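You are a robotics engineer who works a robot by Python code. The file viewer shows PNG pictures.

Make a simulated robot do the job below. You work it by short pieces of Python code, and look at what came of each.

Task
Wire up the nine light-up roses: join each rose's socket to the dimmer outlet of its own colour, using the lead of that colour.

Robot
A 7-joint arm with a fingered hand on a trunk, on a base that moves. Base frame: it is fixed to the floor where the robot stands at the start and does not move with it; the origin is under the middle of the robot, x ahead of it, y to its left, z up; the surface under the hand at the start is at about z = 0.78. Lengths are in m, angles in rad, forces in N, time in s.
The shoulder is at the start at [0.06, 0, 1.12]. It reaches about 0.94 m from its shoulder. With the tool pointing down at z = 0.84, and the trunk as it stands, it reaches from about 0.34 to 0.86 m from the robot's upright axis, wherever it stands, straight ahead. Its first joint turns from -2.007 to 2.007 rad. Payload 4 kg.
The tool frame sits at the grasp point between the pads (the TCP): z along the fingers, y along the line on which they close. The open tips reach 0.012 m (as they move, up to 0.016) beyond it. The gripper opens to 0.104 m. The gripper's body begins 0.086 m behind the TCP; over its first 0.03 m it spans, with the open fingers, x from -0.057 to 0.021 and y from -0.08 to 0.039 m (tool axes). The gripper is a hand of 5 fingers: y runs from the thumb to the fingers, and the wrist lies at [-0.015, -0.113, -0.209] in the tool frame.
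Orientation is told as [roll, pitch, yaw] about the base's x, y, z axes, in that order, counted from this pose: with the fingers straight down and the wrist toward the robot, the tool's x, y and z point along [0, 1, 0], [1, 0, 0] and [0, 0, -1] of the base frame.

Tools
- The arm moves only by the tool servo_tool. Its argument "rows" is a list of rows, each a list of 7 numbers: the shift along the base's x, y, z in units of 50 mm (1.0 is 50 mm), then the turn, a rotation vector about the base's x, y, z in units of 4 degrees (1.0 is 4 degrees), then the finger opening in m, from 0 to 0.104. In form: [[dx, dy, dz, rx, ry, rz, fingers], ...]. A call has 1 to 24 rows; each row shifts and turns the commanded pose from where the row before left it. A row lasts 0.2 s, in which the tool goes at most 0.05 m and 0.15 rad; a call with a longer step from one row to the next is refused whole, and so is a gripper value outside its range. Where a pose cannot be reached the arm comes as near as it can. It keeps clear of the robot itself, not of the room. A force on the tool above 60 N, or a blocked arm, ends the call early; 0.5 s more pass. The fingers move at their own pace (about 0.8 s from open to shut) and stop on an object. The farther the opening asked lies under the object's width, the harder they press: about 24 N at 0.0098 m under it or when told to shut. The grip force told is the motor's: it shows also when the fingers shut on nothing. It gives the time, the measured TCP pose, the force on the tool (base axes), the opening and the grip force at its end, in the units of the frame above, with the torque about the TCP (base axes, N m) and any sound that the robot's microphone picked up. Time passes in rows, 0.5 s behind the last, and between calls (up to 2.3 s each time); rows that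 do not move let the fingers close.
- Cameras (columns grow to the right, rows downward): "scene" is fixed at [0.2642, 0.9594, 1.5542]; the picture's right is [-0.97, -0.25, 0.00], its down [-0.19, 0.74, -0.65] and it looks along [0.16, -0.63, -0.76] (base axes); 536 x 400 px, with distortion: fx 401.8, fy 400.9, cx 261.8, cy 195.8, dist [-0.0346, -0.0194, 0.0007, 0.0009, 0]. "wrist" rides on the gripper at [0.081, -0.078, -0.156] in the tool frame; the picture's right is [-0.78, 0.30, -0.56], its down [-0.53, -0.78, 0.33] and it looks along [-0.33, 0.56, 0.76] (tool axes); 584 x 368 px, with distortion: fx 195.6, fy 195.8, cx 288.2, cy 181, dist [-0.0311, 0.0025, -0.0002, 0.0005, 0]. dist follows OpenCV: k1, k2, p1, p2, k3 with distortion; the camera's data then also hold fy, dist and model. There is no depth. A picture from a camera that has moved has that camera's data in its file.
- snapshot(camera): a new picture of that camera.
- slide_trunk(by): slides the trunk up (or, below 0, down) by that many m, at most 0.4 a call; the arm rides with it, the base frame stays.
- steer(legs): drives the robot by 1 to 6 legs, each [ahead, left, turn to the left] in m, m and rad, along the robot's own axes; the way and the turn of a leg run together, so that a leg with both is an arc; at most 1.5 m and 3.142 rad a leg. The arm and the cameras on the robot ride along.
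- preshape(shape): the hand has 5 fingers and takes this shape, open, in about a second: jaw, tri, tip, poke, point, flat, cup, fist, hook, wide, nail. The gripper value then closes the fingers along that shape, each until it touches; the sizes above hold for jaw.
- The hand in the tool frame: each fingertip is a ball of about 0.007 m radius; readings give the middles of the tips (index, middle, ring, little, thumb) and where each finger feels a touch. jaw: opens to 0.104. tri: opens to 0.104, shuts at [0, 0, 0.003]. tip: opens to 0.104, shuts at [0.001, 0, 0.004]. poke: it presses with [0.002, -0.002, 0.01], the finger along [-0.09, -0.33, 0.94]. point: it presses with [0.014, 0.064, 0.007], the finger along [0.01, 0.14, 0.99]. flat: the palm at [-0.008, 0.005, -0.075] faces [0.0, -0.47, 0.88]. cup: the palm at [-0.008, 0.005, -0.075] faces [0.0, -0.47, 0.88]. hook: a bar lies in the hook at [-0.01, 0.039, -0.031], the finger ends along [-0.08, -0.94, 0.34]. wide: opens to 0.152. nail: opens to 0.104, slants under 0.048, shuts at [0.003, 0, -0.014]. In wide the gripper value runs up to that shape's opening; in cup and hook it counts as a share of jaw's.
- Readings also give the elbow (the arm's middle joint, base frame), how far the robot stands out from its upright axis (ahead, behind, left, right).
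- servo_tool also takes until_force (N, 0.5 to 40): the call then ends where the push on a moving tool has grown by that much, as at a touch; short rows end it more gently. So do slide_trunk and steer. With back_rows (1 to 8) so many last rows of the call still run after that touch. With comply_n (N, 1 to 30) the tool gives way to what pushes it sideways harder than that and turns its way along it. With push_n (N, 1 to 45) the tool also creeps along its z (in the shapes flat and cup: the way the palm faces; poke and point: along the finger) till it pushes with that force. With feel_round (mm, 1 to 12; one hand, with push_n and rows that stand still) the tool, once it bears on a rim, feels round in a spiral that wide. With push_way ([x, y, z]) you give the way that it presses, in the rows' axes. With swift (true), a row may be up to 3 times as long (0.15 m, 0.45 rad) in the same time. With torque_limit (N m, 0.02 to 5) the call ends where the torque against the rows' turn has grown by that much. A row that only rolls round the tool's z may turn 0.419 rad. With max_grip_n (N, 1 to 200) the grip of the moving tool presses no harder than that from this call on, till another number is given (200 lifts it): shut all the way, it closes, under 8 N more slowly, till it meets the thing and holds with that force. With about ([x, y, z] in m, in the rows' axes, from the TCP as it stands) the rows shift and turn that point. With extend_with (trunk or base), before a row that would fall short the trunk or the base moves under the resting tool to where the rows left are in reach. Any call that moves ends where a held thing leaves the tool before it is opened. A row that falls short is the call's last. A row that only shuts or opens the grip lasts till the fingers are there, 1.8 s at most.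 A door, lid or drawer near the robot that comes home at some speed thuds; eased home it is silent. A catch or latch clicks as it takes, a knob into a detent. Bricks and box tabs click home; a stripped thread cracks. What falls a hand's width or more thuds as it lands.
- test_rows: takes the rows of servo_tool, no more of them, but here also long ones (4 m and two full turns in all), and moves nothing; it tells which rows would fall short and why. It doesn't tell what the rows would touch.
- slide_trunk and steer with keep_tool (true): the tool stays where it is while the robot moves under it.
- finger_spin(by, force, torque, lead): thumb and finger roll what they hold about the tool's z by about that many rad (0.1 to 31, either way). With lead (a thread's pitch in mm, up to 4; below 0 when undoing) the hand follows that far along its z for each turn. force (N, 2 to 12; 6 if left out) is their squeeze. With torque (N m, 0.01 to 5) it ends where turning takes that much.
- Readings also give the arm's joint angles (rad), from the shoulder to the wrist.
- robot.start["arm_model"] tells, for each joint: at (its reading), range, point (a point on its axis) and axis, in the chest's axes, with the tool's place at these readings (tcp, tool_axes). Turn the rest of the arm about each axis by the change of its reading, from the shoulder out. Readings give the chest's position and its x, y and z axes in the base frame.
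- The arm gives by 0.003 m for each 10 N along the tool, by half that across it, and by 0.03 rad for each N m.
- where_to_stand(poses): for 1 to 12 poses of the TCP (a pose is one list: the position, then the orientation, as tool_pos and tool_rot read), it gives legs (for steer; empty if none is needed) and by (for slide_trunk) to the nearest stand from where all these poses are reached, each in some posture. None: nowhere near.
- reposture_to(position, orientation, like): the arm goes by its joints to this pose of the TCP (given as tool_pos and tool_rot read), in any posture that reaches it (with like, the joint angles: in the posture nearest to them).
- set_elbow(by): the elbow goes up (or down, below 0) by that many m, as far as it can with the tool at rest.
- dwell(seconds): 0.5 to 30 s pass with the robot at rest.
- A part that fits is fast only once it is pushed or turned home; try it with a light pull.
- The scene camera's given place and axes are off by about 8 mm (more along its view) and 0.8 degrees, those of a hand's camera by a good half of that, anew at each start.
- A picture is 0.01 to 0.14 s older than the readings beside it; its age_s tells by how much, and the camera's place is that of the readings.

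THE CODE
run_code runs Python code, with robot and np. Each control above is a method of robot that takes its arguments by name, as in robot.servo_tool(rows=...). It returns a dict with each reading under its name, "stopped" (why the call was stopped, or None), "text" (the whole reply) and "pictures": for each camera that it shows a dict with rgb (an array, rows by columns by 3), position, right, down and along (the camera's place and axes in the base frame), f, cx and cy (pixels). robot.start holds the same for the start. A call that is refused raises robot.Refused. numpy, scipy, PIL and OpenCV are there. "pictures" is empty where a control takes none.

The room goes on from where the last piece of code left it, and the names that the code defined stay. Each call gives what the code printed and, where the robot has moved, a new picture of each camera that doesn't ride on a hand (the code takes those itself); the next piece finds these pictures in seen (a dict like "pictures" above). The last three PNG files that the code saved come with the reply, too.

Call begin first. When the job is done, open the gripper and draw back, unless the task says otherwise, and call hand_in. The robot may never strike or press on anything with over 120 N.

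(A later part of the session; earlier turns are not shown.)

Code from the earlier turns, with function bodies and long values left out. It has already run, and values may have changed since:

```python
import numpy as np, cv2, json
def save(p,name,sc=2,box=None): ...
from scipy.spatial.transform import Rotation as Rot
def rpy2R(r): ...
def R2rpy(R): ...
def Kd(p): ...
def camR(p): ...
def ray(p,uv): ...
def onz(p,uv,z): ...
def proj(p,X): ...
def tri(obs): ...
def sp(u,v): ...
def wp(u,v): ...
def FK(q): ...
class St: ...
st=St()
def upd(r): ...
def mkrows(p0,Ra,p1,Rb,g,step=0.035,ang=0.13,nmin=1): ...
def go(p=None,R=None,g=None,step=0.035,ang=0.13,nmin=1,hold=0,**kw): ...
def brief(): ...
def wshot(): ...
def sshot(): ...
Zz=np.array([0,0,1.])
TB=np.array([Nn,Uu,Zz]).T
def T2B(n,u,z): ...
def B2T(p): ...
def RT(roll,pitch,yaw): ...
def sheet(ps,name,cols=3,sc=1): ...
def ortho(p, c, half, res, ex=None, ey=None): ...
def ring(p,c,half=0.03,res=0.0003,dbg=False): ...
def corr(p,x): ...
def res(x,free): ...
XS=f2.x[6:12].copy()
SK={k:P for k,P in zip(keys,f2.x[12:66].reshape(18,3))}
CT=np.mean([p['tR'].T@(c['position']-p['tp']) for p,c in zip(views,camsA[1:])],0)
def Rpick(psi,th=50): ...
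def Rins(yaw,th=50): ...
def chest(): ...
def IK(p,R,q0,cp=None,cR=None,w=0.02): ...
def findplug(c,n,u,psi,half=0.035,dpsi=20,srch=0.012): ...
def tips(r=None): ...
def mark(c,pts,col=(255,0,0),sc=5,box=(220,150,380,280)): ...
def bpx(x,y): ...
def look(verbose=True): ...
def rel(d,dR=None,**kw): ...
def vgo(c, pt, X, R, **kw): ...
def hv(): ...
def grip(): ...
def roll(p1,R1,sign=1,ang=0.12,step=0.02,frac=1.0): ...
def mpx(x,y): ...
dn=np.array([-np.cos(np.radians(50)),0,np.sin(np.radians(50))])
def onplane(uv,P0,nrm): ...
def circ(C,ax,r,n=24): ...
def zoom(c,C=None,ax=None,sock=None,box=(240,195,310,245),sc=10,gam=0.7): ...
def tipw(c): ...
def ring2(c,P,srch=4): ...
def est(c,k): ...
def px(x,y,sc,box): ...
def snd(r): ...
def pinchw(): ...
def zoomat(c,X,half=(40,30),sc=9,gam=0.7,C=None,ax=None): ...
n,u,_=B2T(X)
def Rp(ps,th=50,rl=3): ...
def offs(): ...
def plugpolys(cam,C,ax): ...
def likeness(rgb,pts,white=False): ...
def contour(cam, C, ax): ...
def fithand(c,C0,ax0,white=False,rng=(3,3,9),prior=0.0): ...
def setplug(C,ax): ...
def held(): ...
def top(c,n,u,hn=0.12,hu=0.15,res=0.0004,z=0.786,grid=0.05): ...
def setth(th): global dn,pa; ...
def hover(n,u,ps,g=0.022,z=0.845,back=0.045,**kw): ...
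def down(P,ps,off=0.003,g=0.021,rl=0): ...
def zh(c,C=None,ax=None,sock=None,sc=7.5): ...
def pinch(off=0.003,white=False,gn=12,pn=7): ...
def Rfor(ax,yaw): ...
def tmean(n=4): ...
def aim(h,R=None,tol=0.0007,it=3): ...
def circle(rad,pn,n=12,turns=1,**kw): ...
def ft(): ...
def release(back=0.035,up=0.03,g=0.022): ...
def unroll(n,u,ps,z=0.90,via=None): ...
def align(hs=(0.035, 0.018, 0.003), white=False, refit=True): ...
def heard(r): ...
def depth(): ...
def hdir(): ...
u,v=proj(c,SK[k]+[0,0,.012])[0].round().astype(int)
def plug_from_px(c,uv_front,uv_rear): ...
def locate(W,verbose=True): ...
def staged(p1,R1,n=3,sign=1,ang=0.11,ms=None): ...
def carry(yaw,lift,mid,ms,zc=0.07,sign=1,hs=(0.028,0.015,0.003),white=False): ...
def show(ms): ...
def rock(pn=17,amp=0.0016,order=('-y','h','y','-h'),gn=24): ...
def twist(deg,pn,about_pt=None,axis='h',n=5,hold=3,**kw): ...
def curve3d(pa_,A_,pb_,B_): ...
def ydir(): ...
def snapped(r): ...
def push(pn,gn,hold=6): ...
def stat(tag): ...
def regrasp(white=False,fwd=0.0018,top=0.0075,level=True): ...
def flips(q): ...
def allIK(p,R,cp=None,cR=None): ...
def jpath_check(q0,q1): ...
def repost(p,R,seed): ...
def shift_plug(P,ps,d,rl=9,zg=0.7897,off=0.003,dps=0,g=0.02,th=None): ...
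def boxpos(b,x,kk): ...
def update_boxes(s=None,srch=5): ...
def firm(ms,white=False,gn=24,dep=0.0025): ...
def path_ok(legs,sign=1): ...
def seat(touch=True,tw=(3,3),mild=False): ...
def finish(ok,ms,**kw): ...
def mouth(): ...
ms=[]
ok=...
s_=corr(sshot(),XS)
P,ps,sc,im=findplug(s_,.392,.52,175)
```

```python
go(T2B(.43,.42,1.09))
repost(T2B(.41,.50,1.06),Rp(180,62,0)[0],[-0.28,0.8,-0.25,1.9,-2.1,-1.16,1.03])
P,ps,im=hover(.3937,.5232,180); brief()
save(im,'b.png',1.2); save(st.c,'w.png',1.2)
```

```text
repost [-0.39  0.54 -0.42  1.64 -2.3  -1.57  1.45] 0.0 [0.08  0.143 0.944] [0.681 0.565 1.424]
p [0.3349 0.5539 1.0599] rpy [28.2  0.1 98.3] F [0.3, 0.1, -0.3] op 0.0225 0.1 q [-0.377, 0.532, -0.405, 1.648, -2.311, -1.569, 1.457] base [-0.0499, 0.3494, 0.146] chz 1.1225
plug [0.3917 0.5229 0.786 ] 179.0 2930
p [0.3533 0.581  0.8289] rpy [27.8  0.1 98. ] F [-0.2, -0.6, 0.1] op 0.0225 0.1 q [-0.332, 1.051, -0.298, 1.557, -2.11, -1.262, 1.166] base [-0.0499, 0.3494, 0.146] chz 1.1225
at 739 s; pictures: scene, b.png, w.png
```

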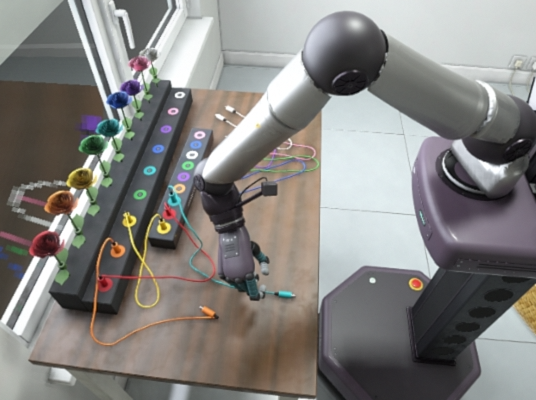

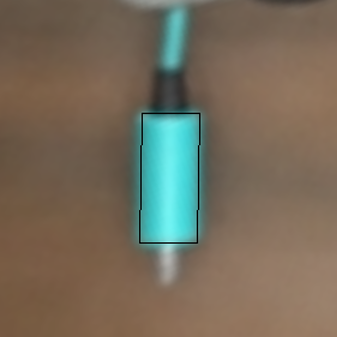

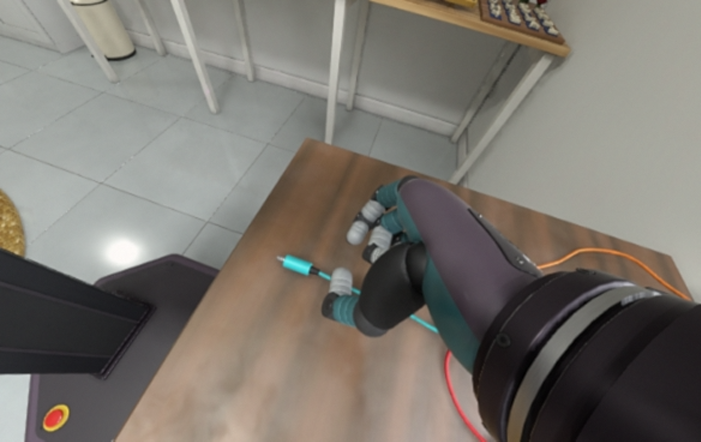

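```python
def down(P,ps,off=0.0055,g=0.021,rl=0,refind=True):
    G=st.G; R,a=Rp(ps,st.th,rl); X=P-off*a; X[2]=0.812; vgo(st.c,G,X,R,g=g,step=0.015,hold=1); c=look(False)
    X[2]=0.7955; vgo(c,G,X,R,step=0.008,hold=1); c=look(False)
    if refind:
        n,u,_=B2T(P); P2,ps2,sc,im=findplug(c,n,u,ps,half=0.028,dpsi=4,srch=0.004); print('refind',(B2T(P2-P)*1000).round(1),ps2-ps,int(sc))
        if sc>2400: P=P2; X=P-off*a
    X[2]=0.792; vgo(c,G,X,R,step=0.002,hold=1)
    rel([0,0,-0.009],step=0.001,until_force=2); c=look(False); print('down',(B2T(c['TP']+c['TR']@G-P)*1000).round(1),st.r.get('touch'))
PRE=2.5
def Rfor(ax,yaw):
    R=Rins(yaw,st.th); v=R@ax; w=np.cross(v,-Zz); s=np.linalg.norm(w)
    R=Rot.from_rotvec(w/max(s,1e-9)*np.arcsin(s)).as_matrix()@R
    h=TB@np.array([-np.sin(np.radians(yaw)),np.cos(np.radians(yaw)),0])
    return Rot.from_rotvec(np.cross(h,-Zz)*np.radians(PRE)).as_matrix()@R
k='Rteal'
down(P,ps); ms=pinch(0.0055); firm(ms)
R=Rfor(st.ax,100)
ok=path_ok([(T2B(.41,.50,.85),st.R),(T2B(.52,.38,.90),R),(T2B(.62,.27,.93),R),(SK[k]+[0,0,.075]-R@st.tip,R),(SK[k]-[0,0,.012]-R@st.tip,R)])
sheet(ms,'a.png',3,0.7); print(B2T(SK[k]-[0,0,.012]+R@(CT-st.tip)))
```

```text
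refind [ 1.7 -0.5  0. ] 0.0 2998
STOPPED: stopped in row 5: the force on the tool changed by as much as was asked; the commanded pose now lies on the row's line, as far along as the tool got
down [6.7 0.3 3.4] None
op 0.0068 ff 11.8 tips [0.0045, 0.0095, -0.0134] [0.0044, -0.012, -0.0155] touch [[0.0047, 0.0065, -0.0117], None, None, None, [0.0037, -0.0092, -0.0127]] F [-0.02, 0.49, 4.92] t 747.8
z 0.7856
fit [ 1.58 -1.94 -4.19] 0.72 C [  9.4  -2.9 -11.5] ax [ 0.881 -0.073  0.468]
op 0.0065 ff 6.0 tips [0.0044, 0.0091, -0.0142] [0.0032, -0.0132, -0.0153] touch [[0.0032, 0.0037, -0.0129], None, None, None, [0.0035, -0.007, -0.0138]] F [-0.7, 0.2, -0.7] t 749.3
[1.7 1.2]
fit [-0.32 -0.92  2.89] 0.71 C [  9.1  -3.8 -11.7] ax [ 0.883 -0.023  0.469]
op 0.0063 ff 11.0 tips [0.0048, 0.0088, -0.0131] [0.0029, -0.0118, -0.0144] touch [[0.0056, 0.0053, -0.0123], None, None, None, [0.0031, -0.0072, -0.0133]] F [0.1, -0.02, 0.02] t 750.5
fit [ 0.16  1.71 -2.17] 0.75 C [ 7.9 -2.1 -9.1] ax [ 0.881 -0.061  0.469]
[0.3 0.9]
14 every row is in reach
[0.6026 0.1405 0.832 ]
at 751 s; pictures: scene, a.png
```

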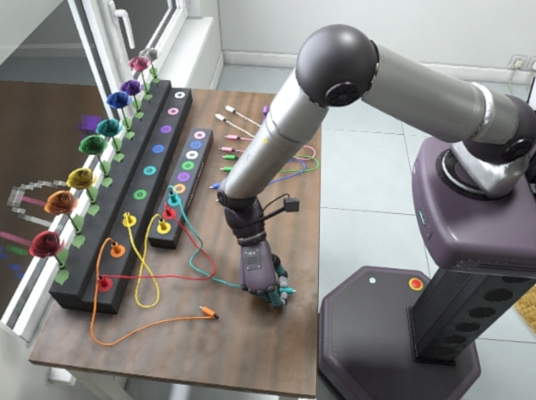

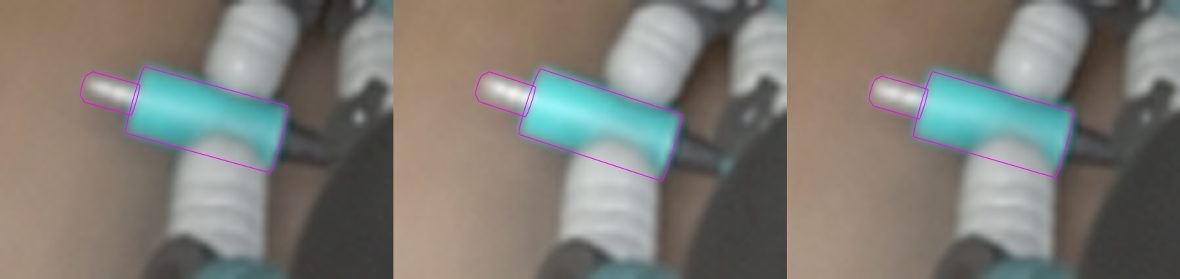

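```python
setplug(st.C-0.0005*dn+[0,-0.0002,0],st.ax)
go(T2B(.41,.50,.85),step=0.01); s1=sshot()
ok=staged(T2B(.52,.38,.90),R); s2=sshot(); print(ft())
def approach(R,wps,hs=(0.028,0.015,0.003),zc=0.075):
    for w_ in wps:
        go(T2B(*w_),R,step=0.012,until_force=None) if False else go(T2B(*w_),R,step=0.012)
        if not held(): print('LOST'); return False
    go(SK[k]+[0,0,zc]-R@st.tip,R,step=0.012,hold=2); print(ft())
    if not held(): print('LOST'); return False
    go(SK[k]+[0,0,0.042]-R@st.tip,R,step=0.012,hold=1); brief()
    c=align(hs); print(ft(),'cam',B2T(c['position'])); return True
if ok: ok=approach(R,[(.62,.27,.93)])
s3=sshot(); sheet([s['rgb'][130:330,110:300] for s in (s1,s2,s3)],'c.png',3,2.8)
save(zh(st.c,st.C,st.ax,k,sc=10),'b.png',1)
```

```text
0.006 10.8 [2.1 2.6] | 0.006 10.4 [1. 2.] | 0.0059 10.4 [0.3 2. ] | 
F(nuz) [-0.   0.6 -0.2] T [-0.01 -0.02  0.01]
F(nuz) [ 0.2 -0.   0.1] T [-0.03 -0.02 -0.02]
p [0.724  0.3543 0.8959] rpy [-64.3  -3.6 108.3] F [-0.1, -0.1, -0.4] op 0.0058 10.9 q [0.316, 1.3, -0.25, 0.991, -1.445, -1.304, -0.318] base [-0.0499, 0.3494, 0.146] chz 1.1226
est [-1.3 -1.5 41.7] filt [-1.3 -1.5 41.7] rings 5 ax [2.4 0.4]
est [ 0.3 -2.  27.8] filt [ 0.5 -1.6 27.8] rings 6 ax [2.3 0.4]
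est [ 0.1  0.2 14.1] filt [-0.1  0.2 14.4] rings 5 ax [2.3 0.4]
est [-0.9 -0.3  2.3] filt [-0.3  0.1  2.7] rings 4 ax [2.3 0.5]
F(nuz) [-0.3 -0.2  0.5] T [ 0.01 -0.    0.  ] cam [0.6022 0.1404 0.8467]
at 768 s; pictures: scene, c.png, b.png
```

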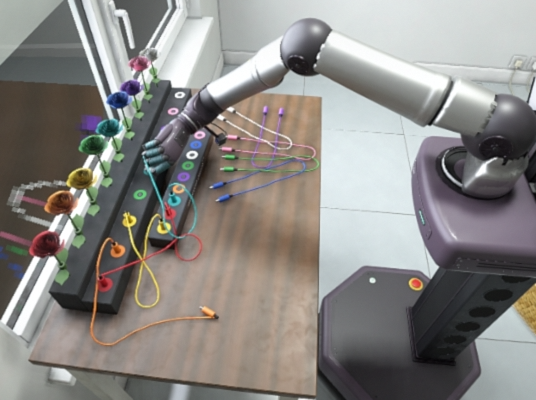

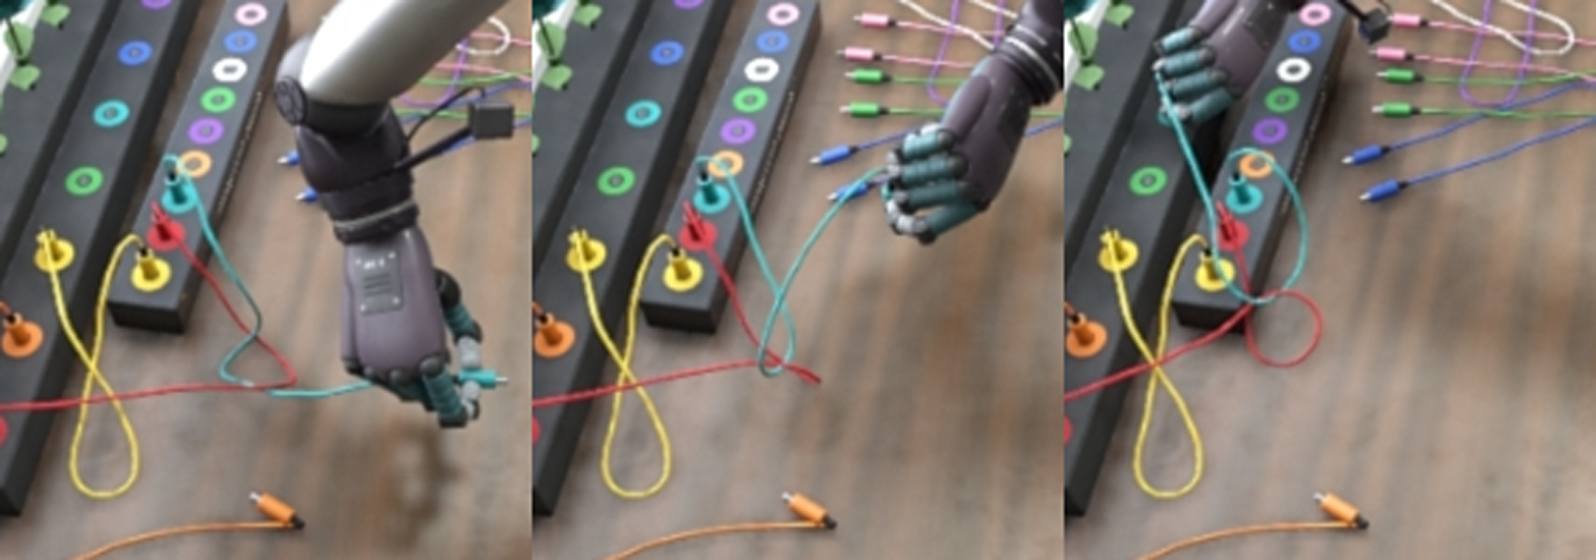

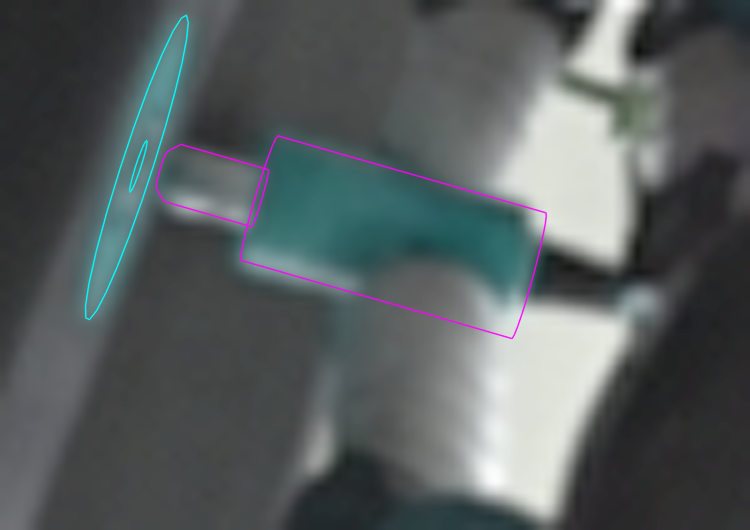

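```python
def seat2(touch=True):
    ms=[]
    if touch:
        r=rel([0,0,-0.010],step=0.001,until_force=2.5); go(nmin=4); stat('touch'); ms.append(zh(wshot()))
    ok=False
    seq=[lambda:push(4,22,5),lambda:push(8,22),lambda:push(13,22),lambda:push(16,24,4),lambda:twist(4,16,mouth(),axis='y',n=8)]
    for i,f in enumerate(seq):
        if not held(): print('LOST'); break
        if f(): ok=True; break
        if i==1:
            ms.append(zh(wshot()))
            if depth()>-1.5: print('not entering'); break
    if ok: push(16,24)
    stat('end'); ms.append(zh(wshot())); return ok,ms
ok,ms=seat2(); finish(ok,ms,up=0.04)
```

```text
STOPPED: stopped in row 9: the force on the tool changed by as much as was asked; the commanded pose now lies on the row's line, as far along as the tool got
touch d -0.3 Fh 0.3 Fy -0.5 Fz -0.2 [2.  3.2] eh -1.9 0.0047 10.9 []
4 -4.8 F(nuz) [ 0.1 -0.3  2.6] T [-0.02  0.03  0.07] 0.0044 22.1 []
8 -5.0 F(nuz) [ 0.4 -0.2  6.5] T [-0.03  0.12  0.  ] 0.0044 22.4 []
13 -8.3 F(nuz) [ 0.3 -0.1 10.8] T [-0.04  0.15  0.01] 0.0044 22.1 []
16 -9.0 F(nuz) [-0.5 -0.3 14.2] T [-0.08  0.15 -0.01] 0.0043 24.0 []
twist 4 -10.2 F(nuz) [ 0.5 -0.  14.9] T [-0.05  0.16 -0.01] 0.0041 [] camz 0.821
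end d -10.2 Fh -0.4 Fy -0.1 Fz 14.9 [2.7 2.5] eh -2.6 0.0041 24.3 []
no snap
at 781 s; pictures: scene, a.png
```

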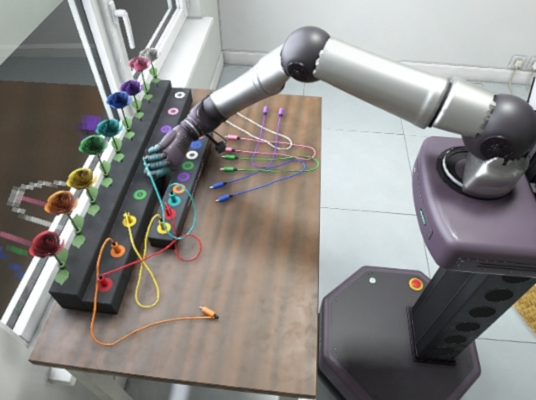

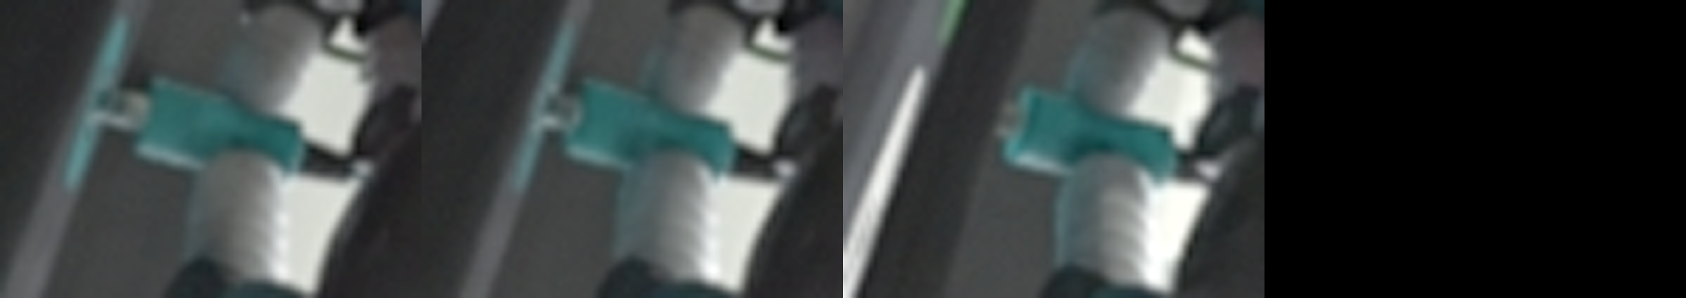

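```python
ok=twist(-6,17,mouth(),axis='y',n=12); ms=[zh(wshot())]
if not ok:
    ok=twist(3,17,mouth(),n=6); ms.append(zh(wshot()))
if ok: push(16,24)
stat('end'); finish(ok,ms,up=0.04)
```

```text
twist -6 -11.3 F(nuz) [-3.  -1.  16.2] T [-0.05  0.16 -0.01] 0.0044 [] camz 0.838
twist 3 -12.3 F(nuz) [-1.9 -0.2 16.5] T [-0.05  0.12  0.04] 0.0044 [] camz 0.834
end d -12.3 Fh 1.9 Fy 0.2 Fz 16.5 [2.2 2.5] eh -1.1 0.0044 24.1 []
no snap
at 787 s; pictures: scene, a.png
```

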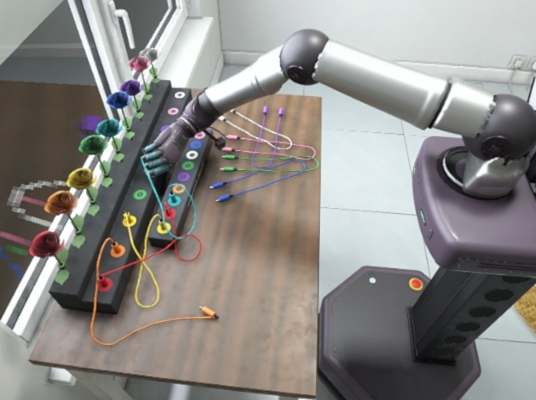

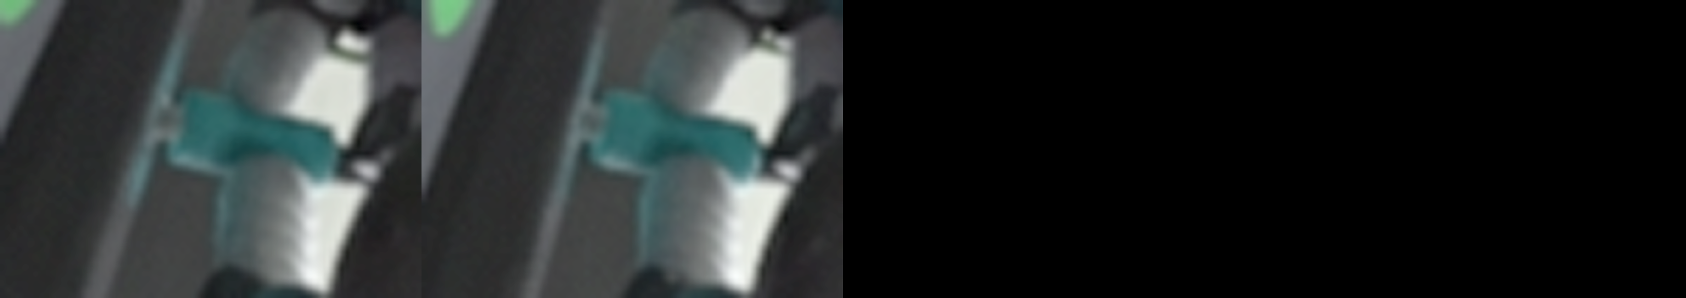

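```python
ok=push(18,24); ms=[zh(wshot())]
if not ok:
    r=rel(hdir()*0.0015,nmin=3,hold=4,push_n=18,push_way=[0,0,-1]); stat('h'); ok=snapped(r); ms.append(zh(wshot()))
if not ok:
    ok=twist(4,18,mouth(),axis='y',n=8); ms.append(zh(wshot()))
if ok: push(16,24)
stat('end'); finish(ok,ms,up=0.04)
```

```text
18 -12.4 F(nuz) [-0.7  0.  17.5] T [-0.04  0.19  0.01] 0.0044 23.3 []
h d -12.6 Fh -1.5 Fy 0.8 Fz 17.5 [2.8 3.5] eh -0.7 0.0044 24.2 []
twist 4 -16.0 F(nuz) [ 1.4  0.1 17.7] T [-0.01  0.18  0.01] 0.004 ['heard: snap'] camz 0.817
16 -16.0 F(nuz) [ 0.   0.2 15.8] T [-0.02  0.13 -0.01] 0.004 24.4 []
end d -16.0 Fh -0.1 Fy 0.2 Fz 15.8 [3.8 2.5] eh -1.5 0.004 24.4 []
SNAP
rel F(nuz) [ 0.7 -0.1  0.7] T [0.03 0.05 0.  ] None
F(nuz) [ 0.1 -0.   0. ] T [-0.01  0.    0.  ]
at 800 s; pictures: scene, a.png
```

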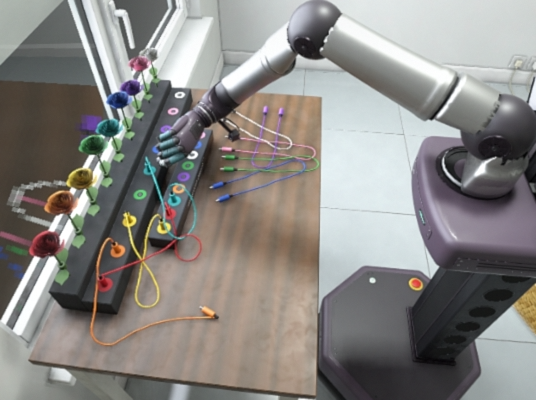

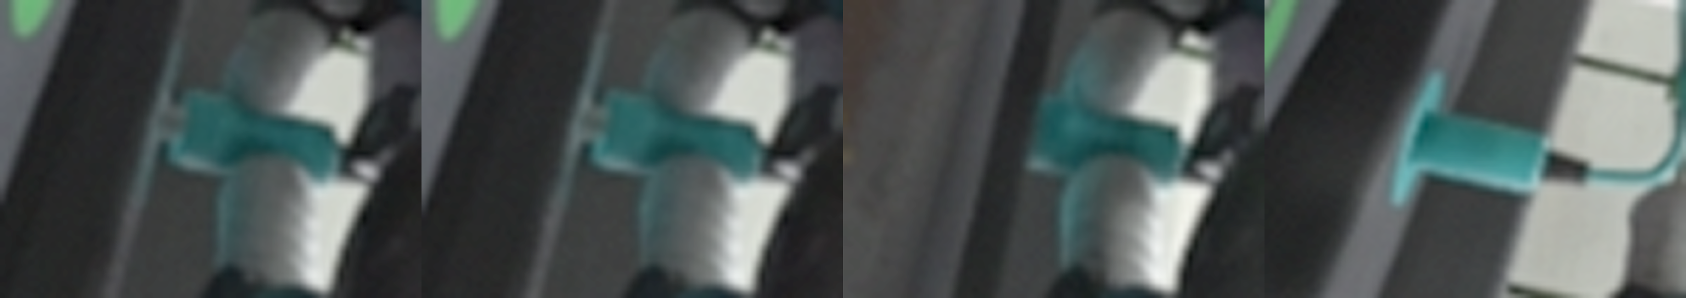

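```python
go(T2B(.66,.225,.95),step=0.02); go(T2B(.43,.30,1.09),step=0.035); print(np.round(st.r['joint angles'],2))
R=Rp(-25,st.th,0)[0]; p=T2B(.50,.55,.96)-R@st.G
print(allIK(p,R))
s=sshot(); save(s['rgb'],'a.png',3,(20,120,300,380))
```

```text
[ 0.36  0.29 -0.46  2.26 -1.74 -1.54 -0.61]
[array([-1.4223,  1.3444, -1.3078,  1.4524,  0.4978,  1.348 ,  2.3946]), array([-0.5604,  0.8608,  0.2509,  1.4518,  2.3546, -1.4863,  0.1464]), array([-0.3663,  0.9253,  0.5583,  1.4524, -0.9747,  1.6128, -2.8905]), array([-1.4518,  1.5472, -1.5437,  1.452 , -2.3845, -1.4687, -0.9149])]
at 804 s; pictures: scene, a.png
```

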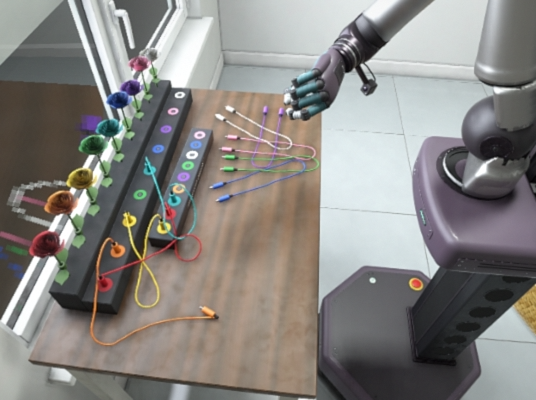

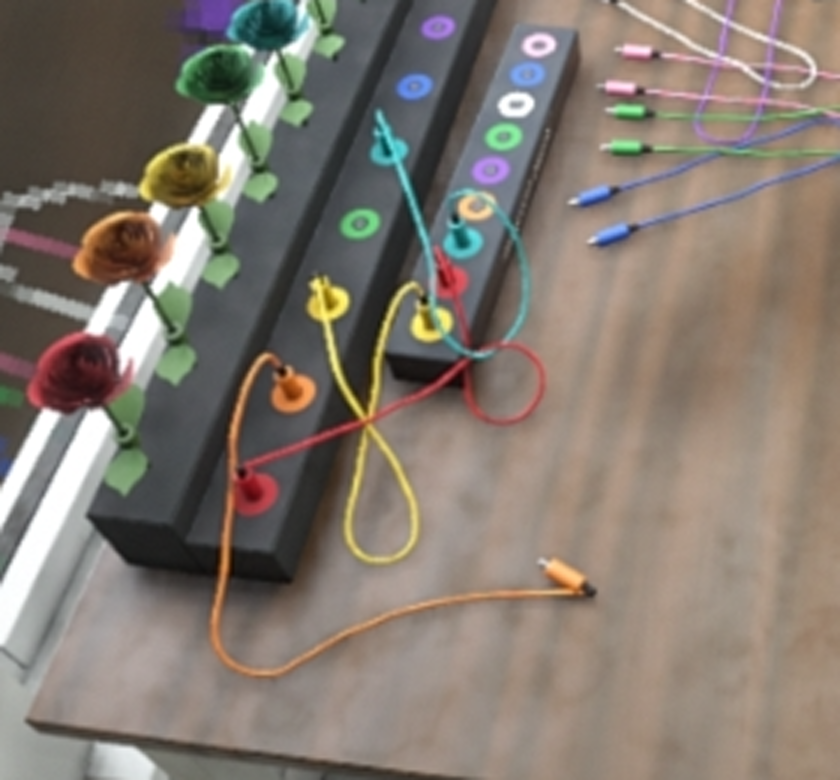

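```python
R=Rp(-25,st.th,0)[0]; p=T2B(.48,.55,1.0)-R@st.G
repost(p,R,[-1.1,0.8,-0.9,1.9,0,0.5,2.3])
k='Dorange'
P,ps,im=hover(.545,.58,-25); save(im,'a.png',2); save(top(st.c,.56,.58,.08,.10,0.0003),'b.png',1)
```

```text
repost [-1.46  1.18 -1.25  1.51  0.33  1.35  2.46] 0.0 [0.094 0.145 0.968] [0.648 0.698 1.459]
p [0.4006 0.6113 0.9852] rpy [  28.     0.1 -106.7] F [0.7, -0.6, -0.2] op 0.0225 0.1 q [-1.461, 1.155, -1.232, 1.525, 0.309, 1.335, 2.47] base [-0.0499, 0.3494, 0.146] chz 1.1232
plug [0.5465 0.5805 0.786 ] -27.0 2885
at 812 s; pictures: scene, a.png, b.png
```

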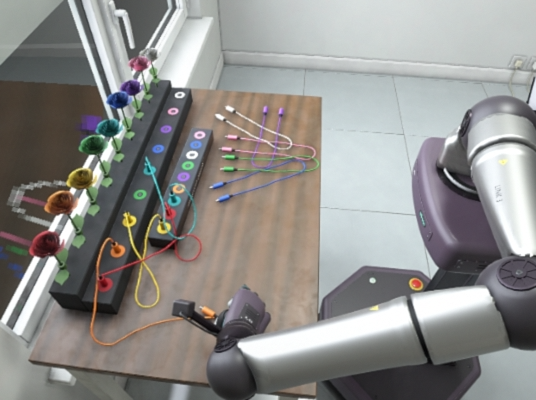

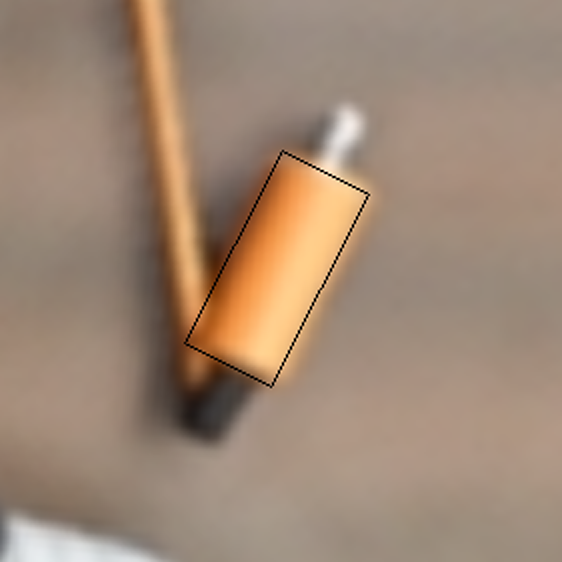

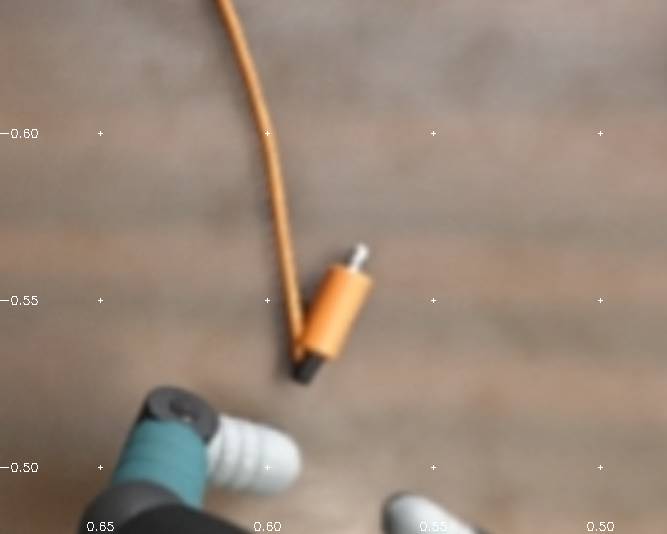

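```python
m=shift_plug(P,ps,(0.015,-0.065),rl=9,off=0.0,dps=-10)
P,ps,im=hover(.5615,.5155,-37); save(top(st.c,.57,.53,.08,.12,0.0003),'b.png',1); sheet(m,'a.png',4,0.75)
```

```text
STOPPED: stopped in row 8: the force on the tool changed by as much as was asked; the commanded pose now lies on the row's line, as far along as the tool got
down [ 1.004  -0.8801  4.7533] [[-0.0028, 0.0204, -0.0078], None, None, None, None]
op 0.0051 ff 2.9 tips [0.0033, 0.0089, -0.0125] [0.0028, -0.013, -0.015] touch [[0.002, 0.0047, -0.01], None, None, None, [0.0026, -0.0079, -0.0113]] F [-0.24, 0.05, 0.04] t 817.6
op 0.0051 ff 3.2 tips [0.0033, 0.0089, -0.0125] [0.0028, -0.013, -0.015] touch [[0.0021, 0.004, -0.0102], None, None, None, [0.0024, -0.0079, -0.0113]] F [-0.5, -0.3, 0.1] t 818.7
op 0.0052 ff 3.0 tips [0.0033, 0.0089, -0.0125] [0.0026, -0.0139, -0.0162] touch [[0.002, 0.0035, -0.0096], None, None, None, [0.0026, -0.0083, -0.0101]] F [-0.1, -0.6, -0.2] t 822.0
STOPPED: stopped in row 7: the force on the tool changed by as much as was asked; the commanded pose now lies on the row's line, as far along as the tool got
plug [0.5645 0.517  0.786 ] -34.0 2981
at 828 s; pictures: scene, b.png, a.png
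```

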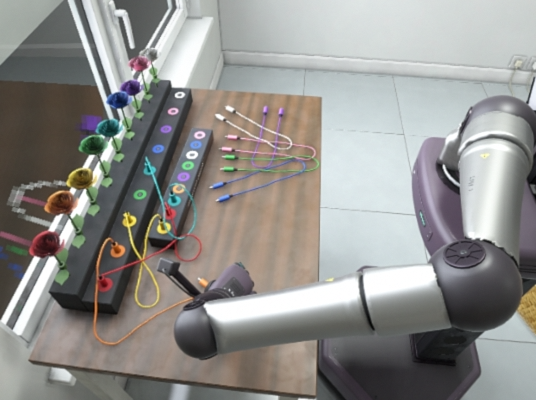

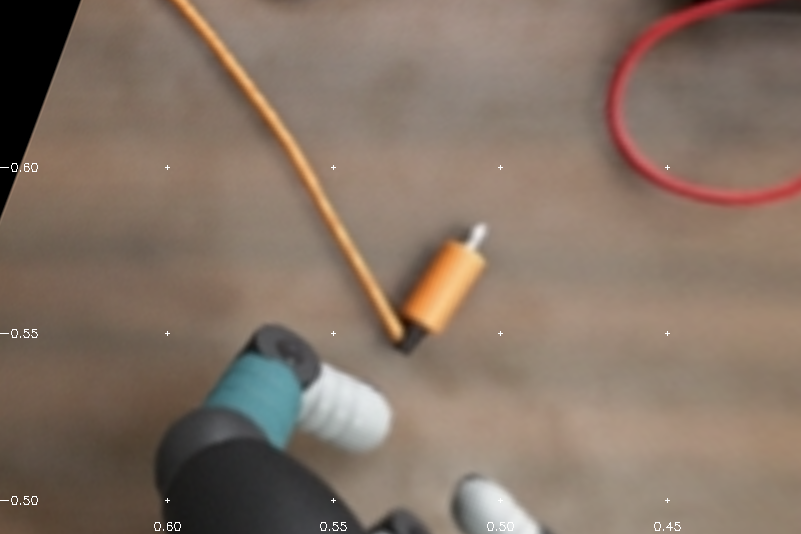

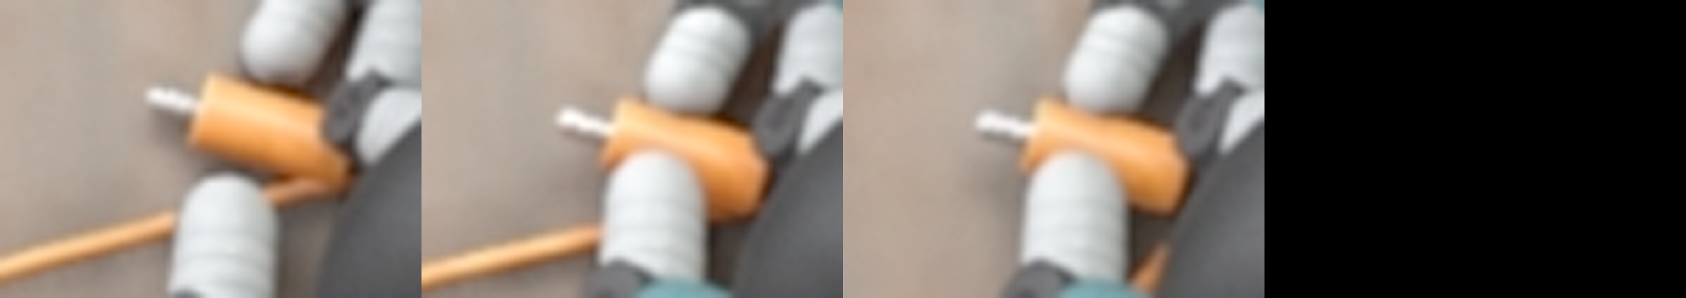

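```python
m=shift_plug(P,ps,(0.025,0.0),rl=9,off=0.0,dps=-14)
P,ps,im=hover(.591,.517,-46); save(top(st.c,.59,.53,.08,.12,0.0003),'b.png',1); sheet(m,'a.png',4,0.75)
```

```text
STOPPED: stopped in row 10: the force on the tool changed by as much as was asked; the commanded pose now lies on the row's line, as far along as the tool got
down [-0.8586 -0.4812  5.7867] None
op 0.0059 ff 2.7 tips [0.0026, 0.0085, -0.0131] [0.0029, -0.0132, -0.0145] touch [[-0.0004, 0.0033, -0.0084], None, None, None, [0.0009, -0.0079, -0.0087]] F [-0.06, -0.24, 0.21] t 834.9
op 0.0058 ff 2.9 tips [0.0026, 0.0085, -0.0131] [0.0029, -0.0132, -0.0145] touch [[-0.0005, 0.0036, -0.0075], None, None, None, [0.0005, -0.0074, -0.0089]] F [0.5, 0.0, -0.6] t 836.3
op 0.0066 ff 3.1 tips [0.004, 0.0087, -0.0129] [0.004, -0.0136, -0.015] touch [[-0.0005, 0.0043, -0.0089], None, None, None, [0.0001, -0.0081, -0.009]] F [-0.4, 0.5, -0.2] t 838.6
STOPPED: stopped in row 7: the force on the tool changed by as much as was asked; the commanded pose now lies on the row's line, as far along as the tool got
plug [0.5935 0.5192 0.786 ] -48.0 3114
at 844 s; pictures: scene, b.png, a.png
```

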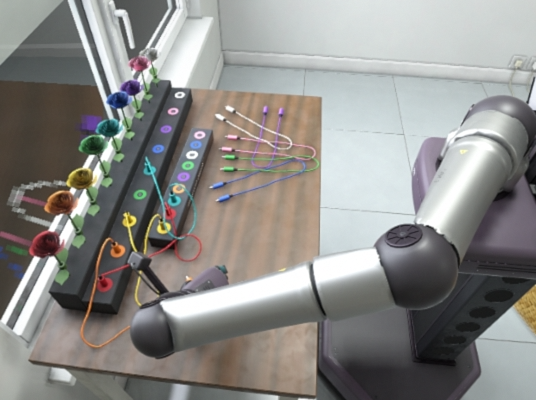

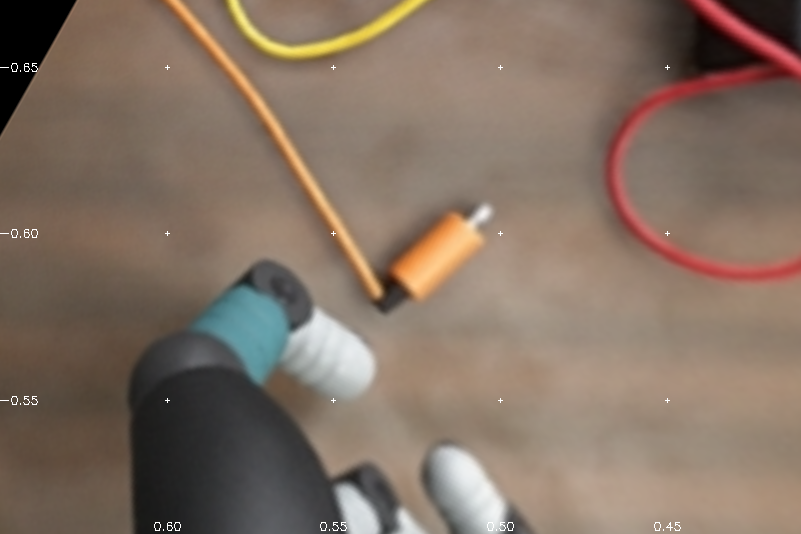

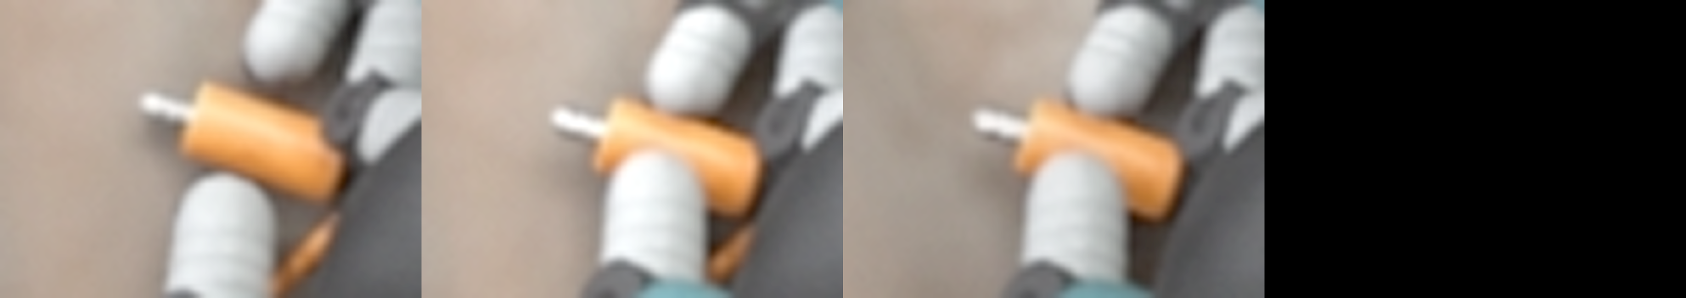

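```python
down(P,ps); ms=pinch(0.0055); firm(ms); sheet(ms,'a.png',4,0.75)
R=Rfor(st.ax,122)
path_ok([(T2B(.58,.53,.95),st.R),(T2B(.58,.53,1.12),R),(T2B(.60,.30,1.05),R),(SK[k]+[0,0,.003]-R@st.tip,R)],1)
```

```text
refind [-0.7  0.2  0. ] 2.0 2955
STOPPED: stopped in row 6: the force on the tool changed by as much as was asked; the commanded pose now lies on the row's line, as far along as the tool got
down [-3.3  3.9  1.7] None
op 0.0071 ff 12.3 tips [0.005, 0.0088, -0.014] [0.004, -0.0125, -0.016] touch [[0.0052, 0.0052, -0.0123], None, None, None, [0.0042, -0.0093, -0.0112]] F [-0.5, -0.16, 5.21] t 853.1
z 0.7868
fit [ 0.61 -1.29 -5.34] 0.6 C [  8.   -2.3 -10.9] ax [ 0.879 -0.093  0.467]
op 0.0058 ff 5.2 tips [0.0045, 0.0094, -0.013] [0.0022, -0.0133, -0.0153] touch [[0.0027, 0.0035, -0.013], None, None, None, [0.0027, -0.0071, -0.0148]] F [-1.1, -0.1, -1.1] t 854.6
[0.8 0.2]
fit [-0.46 -1.04 -0.73] 0.62 C [  7.5  -3.3 -11.1] ax [ 0.878 -0.106  0.467]
op 0.0056 ff 11.1 tips [0.0045, 0.0092, -0.0121] [0.0022, -0.0133, -0.0153] touch [[0.0039, 0.0034, -0.0124], None, None, None, [0.0049, -0.0085, -0.0124]] F [0.0, -0.06, -0.2] t 855.8
fit [ 0.15  1.1  -0.21] 0.57 C [ 7.  -2.2 -9.6] ax [ 0.878 -0.109  0.467]
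[0.  1.3]
20 every row is in reach
at 856 s; pictures: scene, a.png
```

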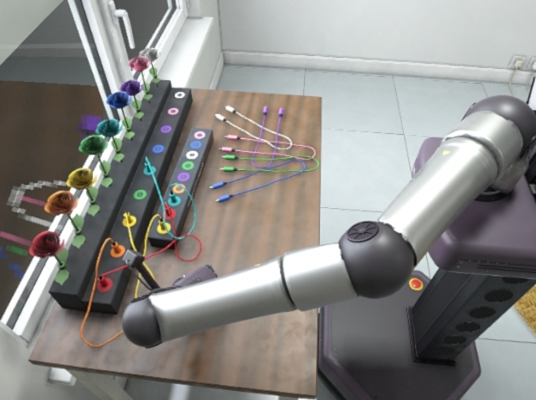

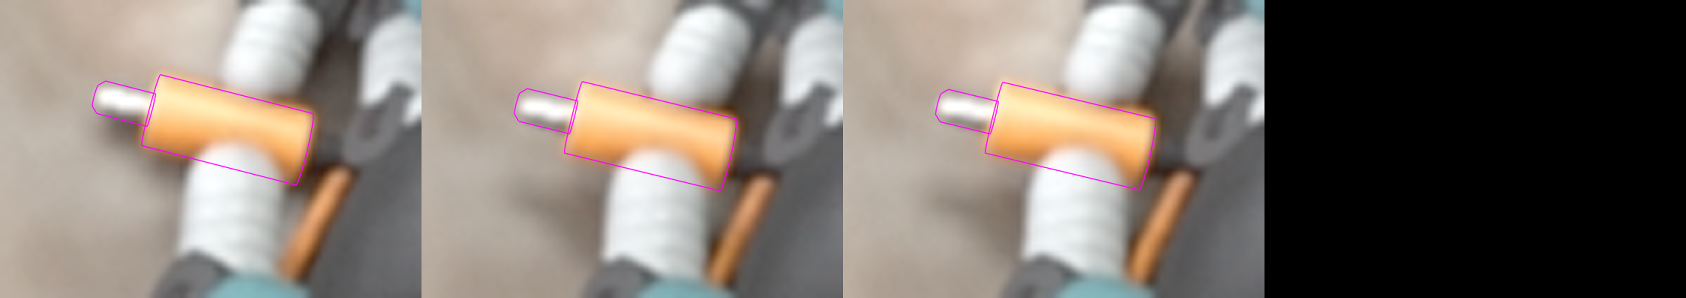

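```python
go(T2B(.58,.53,.95),step=0.015); print(held(),offs())
print(staged(T2B(.58,.53,1.10),R,sign=1)); brief(); s=sshot(); save(s['rgb'],'a.png',3,(20,100,300,380)); save(zh(wshot(),st.C,st.ax),'b.png',1)
```

```text
True [-0.   2.1]
0.0056 10.5 [0.5 1.8] | 0.0056 10.7 [0.7 1.8] | 0.0056 11.0 [0.2 0.6] | 
True
p [0.4983 0.606  1.099 ] rpy [-64.2  -6.2 129.9] F [1.5, -0.6, 0.1] op 0.0056 11.0 q [-0.499, 0.625, -0.731, 1.801, 1.759, 1.527, 2.838] base [-0.0499, 0.3494, 0.146] chz 1.1211
at 865 s; pictures: scene, a.png, b.png
```

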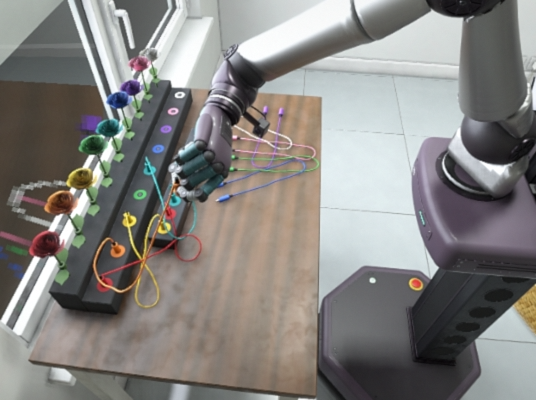

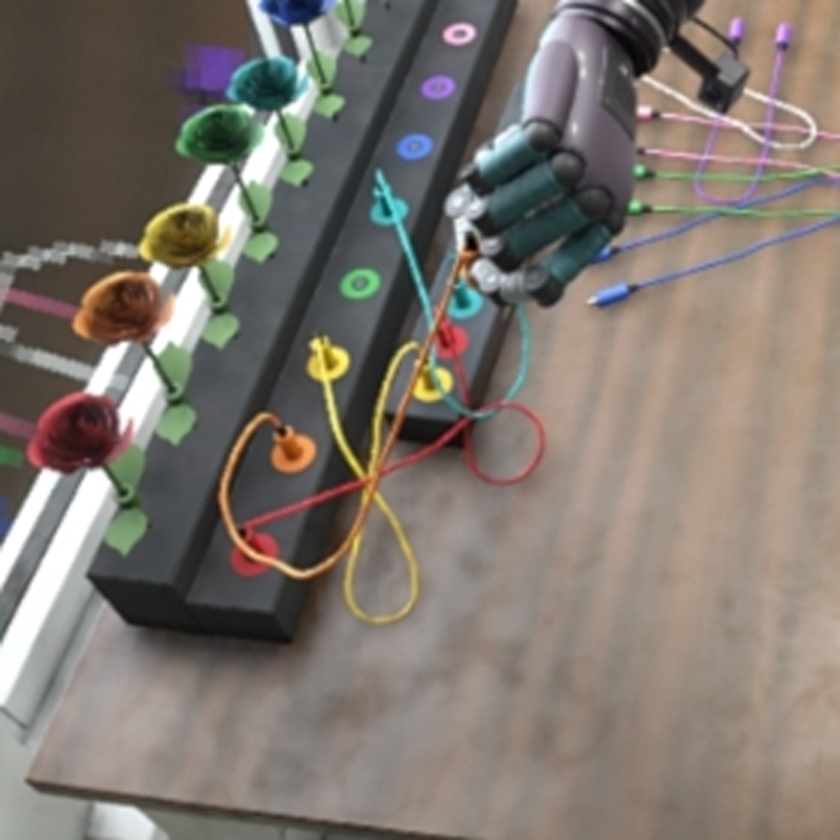

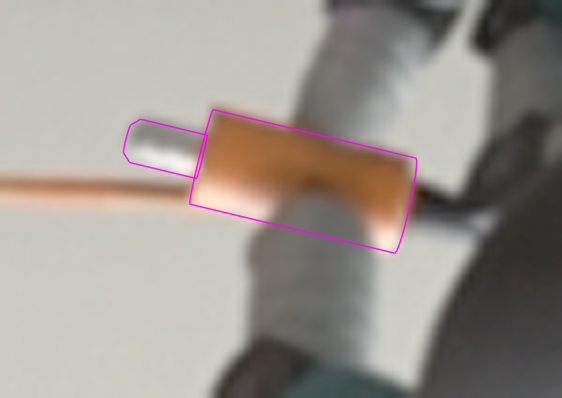

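```python
go(T2B(.62,.42,1.10),step=0.015); go(T2B(.62,.30,1.02),step=0.015); print(held(),ft())
go(T2B(.63,.26,.95),step=0.012,hold=1); print(held(),ft())
s=sshot(); save(s['rgb'],'a.png',3,(20,100,300,380)); c=wshot(); save(c['rgb'],'b.png',2)
```

```text
True F(nuz) [-0.   0.6 -0.1] T [ 0.01  0.01 -0.02]
True F(nuz) [-0.1 -0.1 -0.3] T [ 0.03 -0.   -0.01]
at 872 s; pictures: scene, a.png, b.png
```

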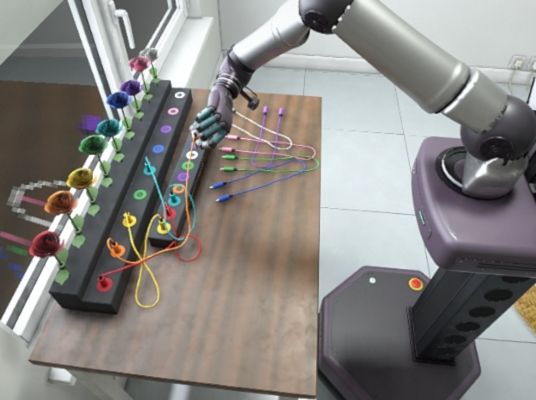

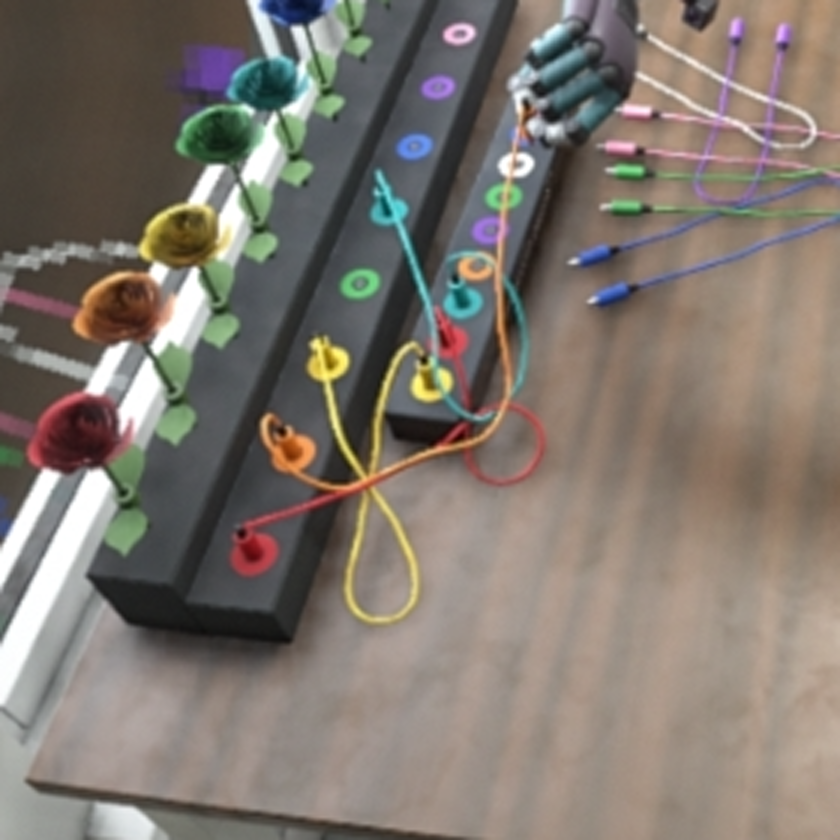

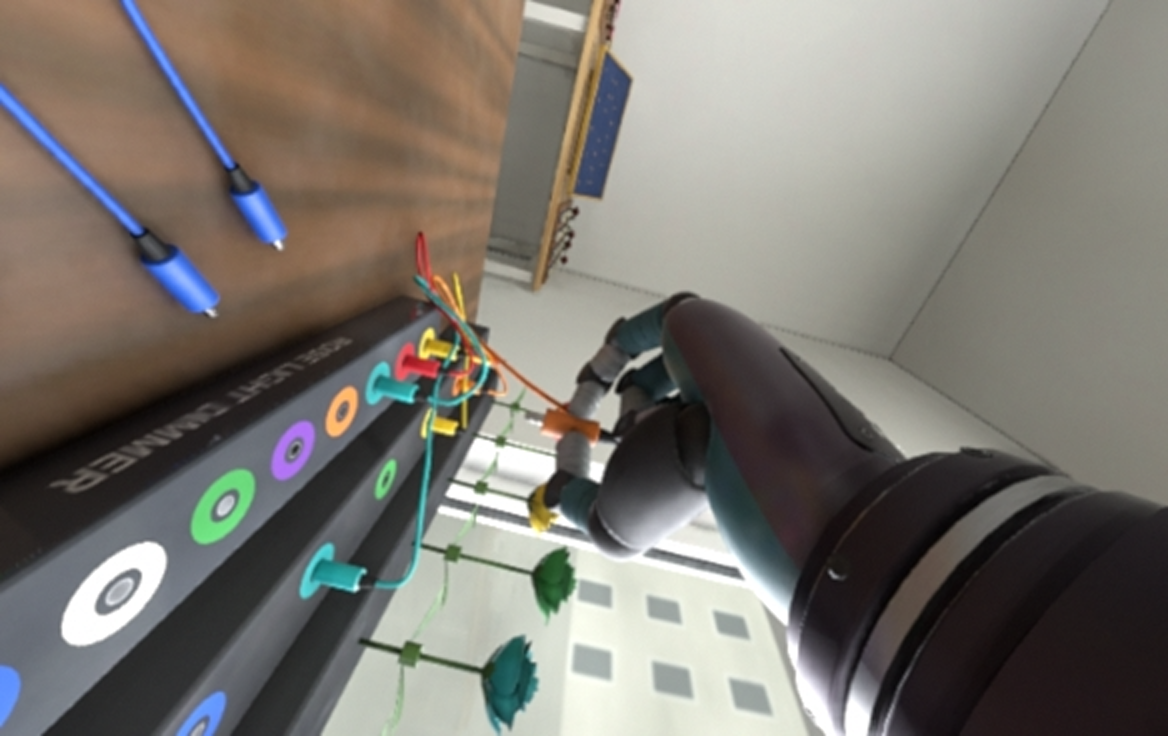

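```python
print(B2T(SK[k]))
ok=approach(R,[(.66,.27,.925)]); c=st.c; sheet([zh(c,st.C,st.ax,k,sc=10),cv2.resize(c['rgb'],None,fx=1.5,fy=1.5)[:530,:750]],'a.png',2,1) if False else None
save(zh(c,st.C,st.ax,k,sc=10),'a.png',1); save(c['rgb'],'b.png',1.5)
```

```text
[0.6718 0.2876 0.8185]
F(nuz) [ 0.4  0.  -0.4] T [-0.03 -0.01 -0.03]
p [0.6293 0.3897 0.8853] rpy [-64.5  -6.2 130.6] F [0.2, -0.4, -0.7] op 0.0055 10.9 q [0.283, 1.314, -0.34, 1.045, 1.546, 1.665, 2.704] base [-0.0499, 0.3494, 0.146] chz 1.1211
est [ 0.1  0.2 42.5] filt [ 0.1  0.2 42.5] rings 4 ax [2.1 1.2]
est [ 1.1  0.4 27.3] filt [ 0.7  0.  27.5] rings 3 ax [2.2 1.3]
est [ 0.8  2.6 14.3] filt [-0.2  1.  14.6] rings 2 ax [2.1 1.2]
est [ 1.8 -0.3  6. ] filt [ 0.4 -0.2  3.7] rings 0 ax [2.1 1.3]
F(nuz) [ 0.2  0.3 -0.5] T [-0.01 -0.03 -0.02] cam [0.5708 0.1332 0.8351]
at 878 s; pictures: scene, a.png, b.png
```

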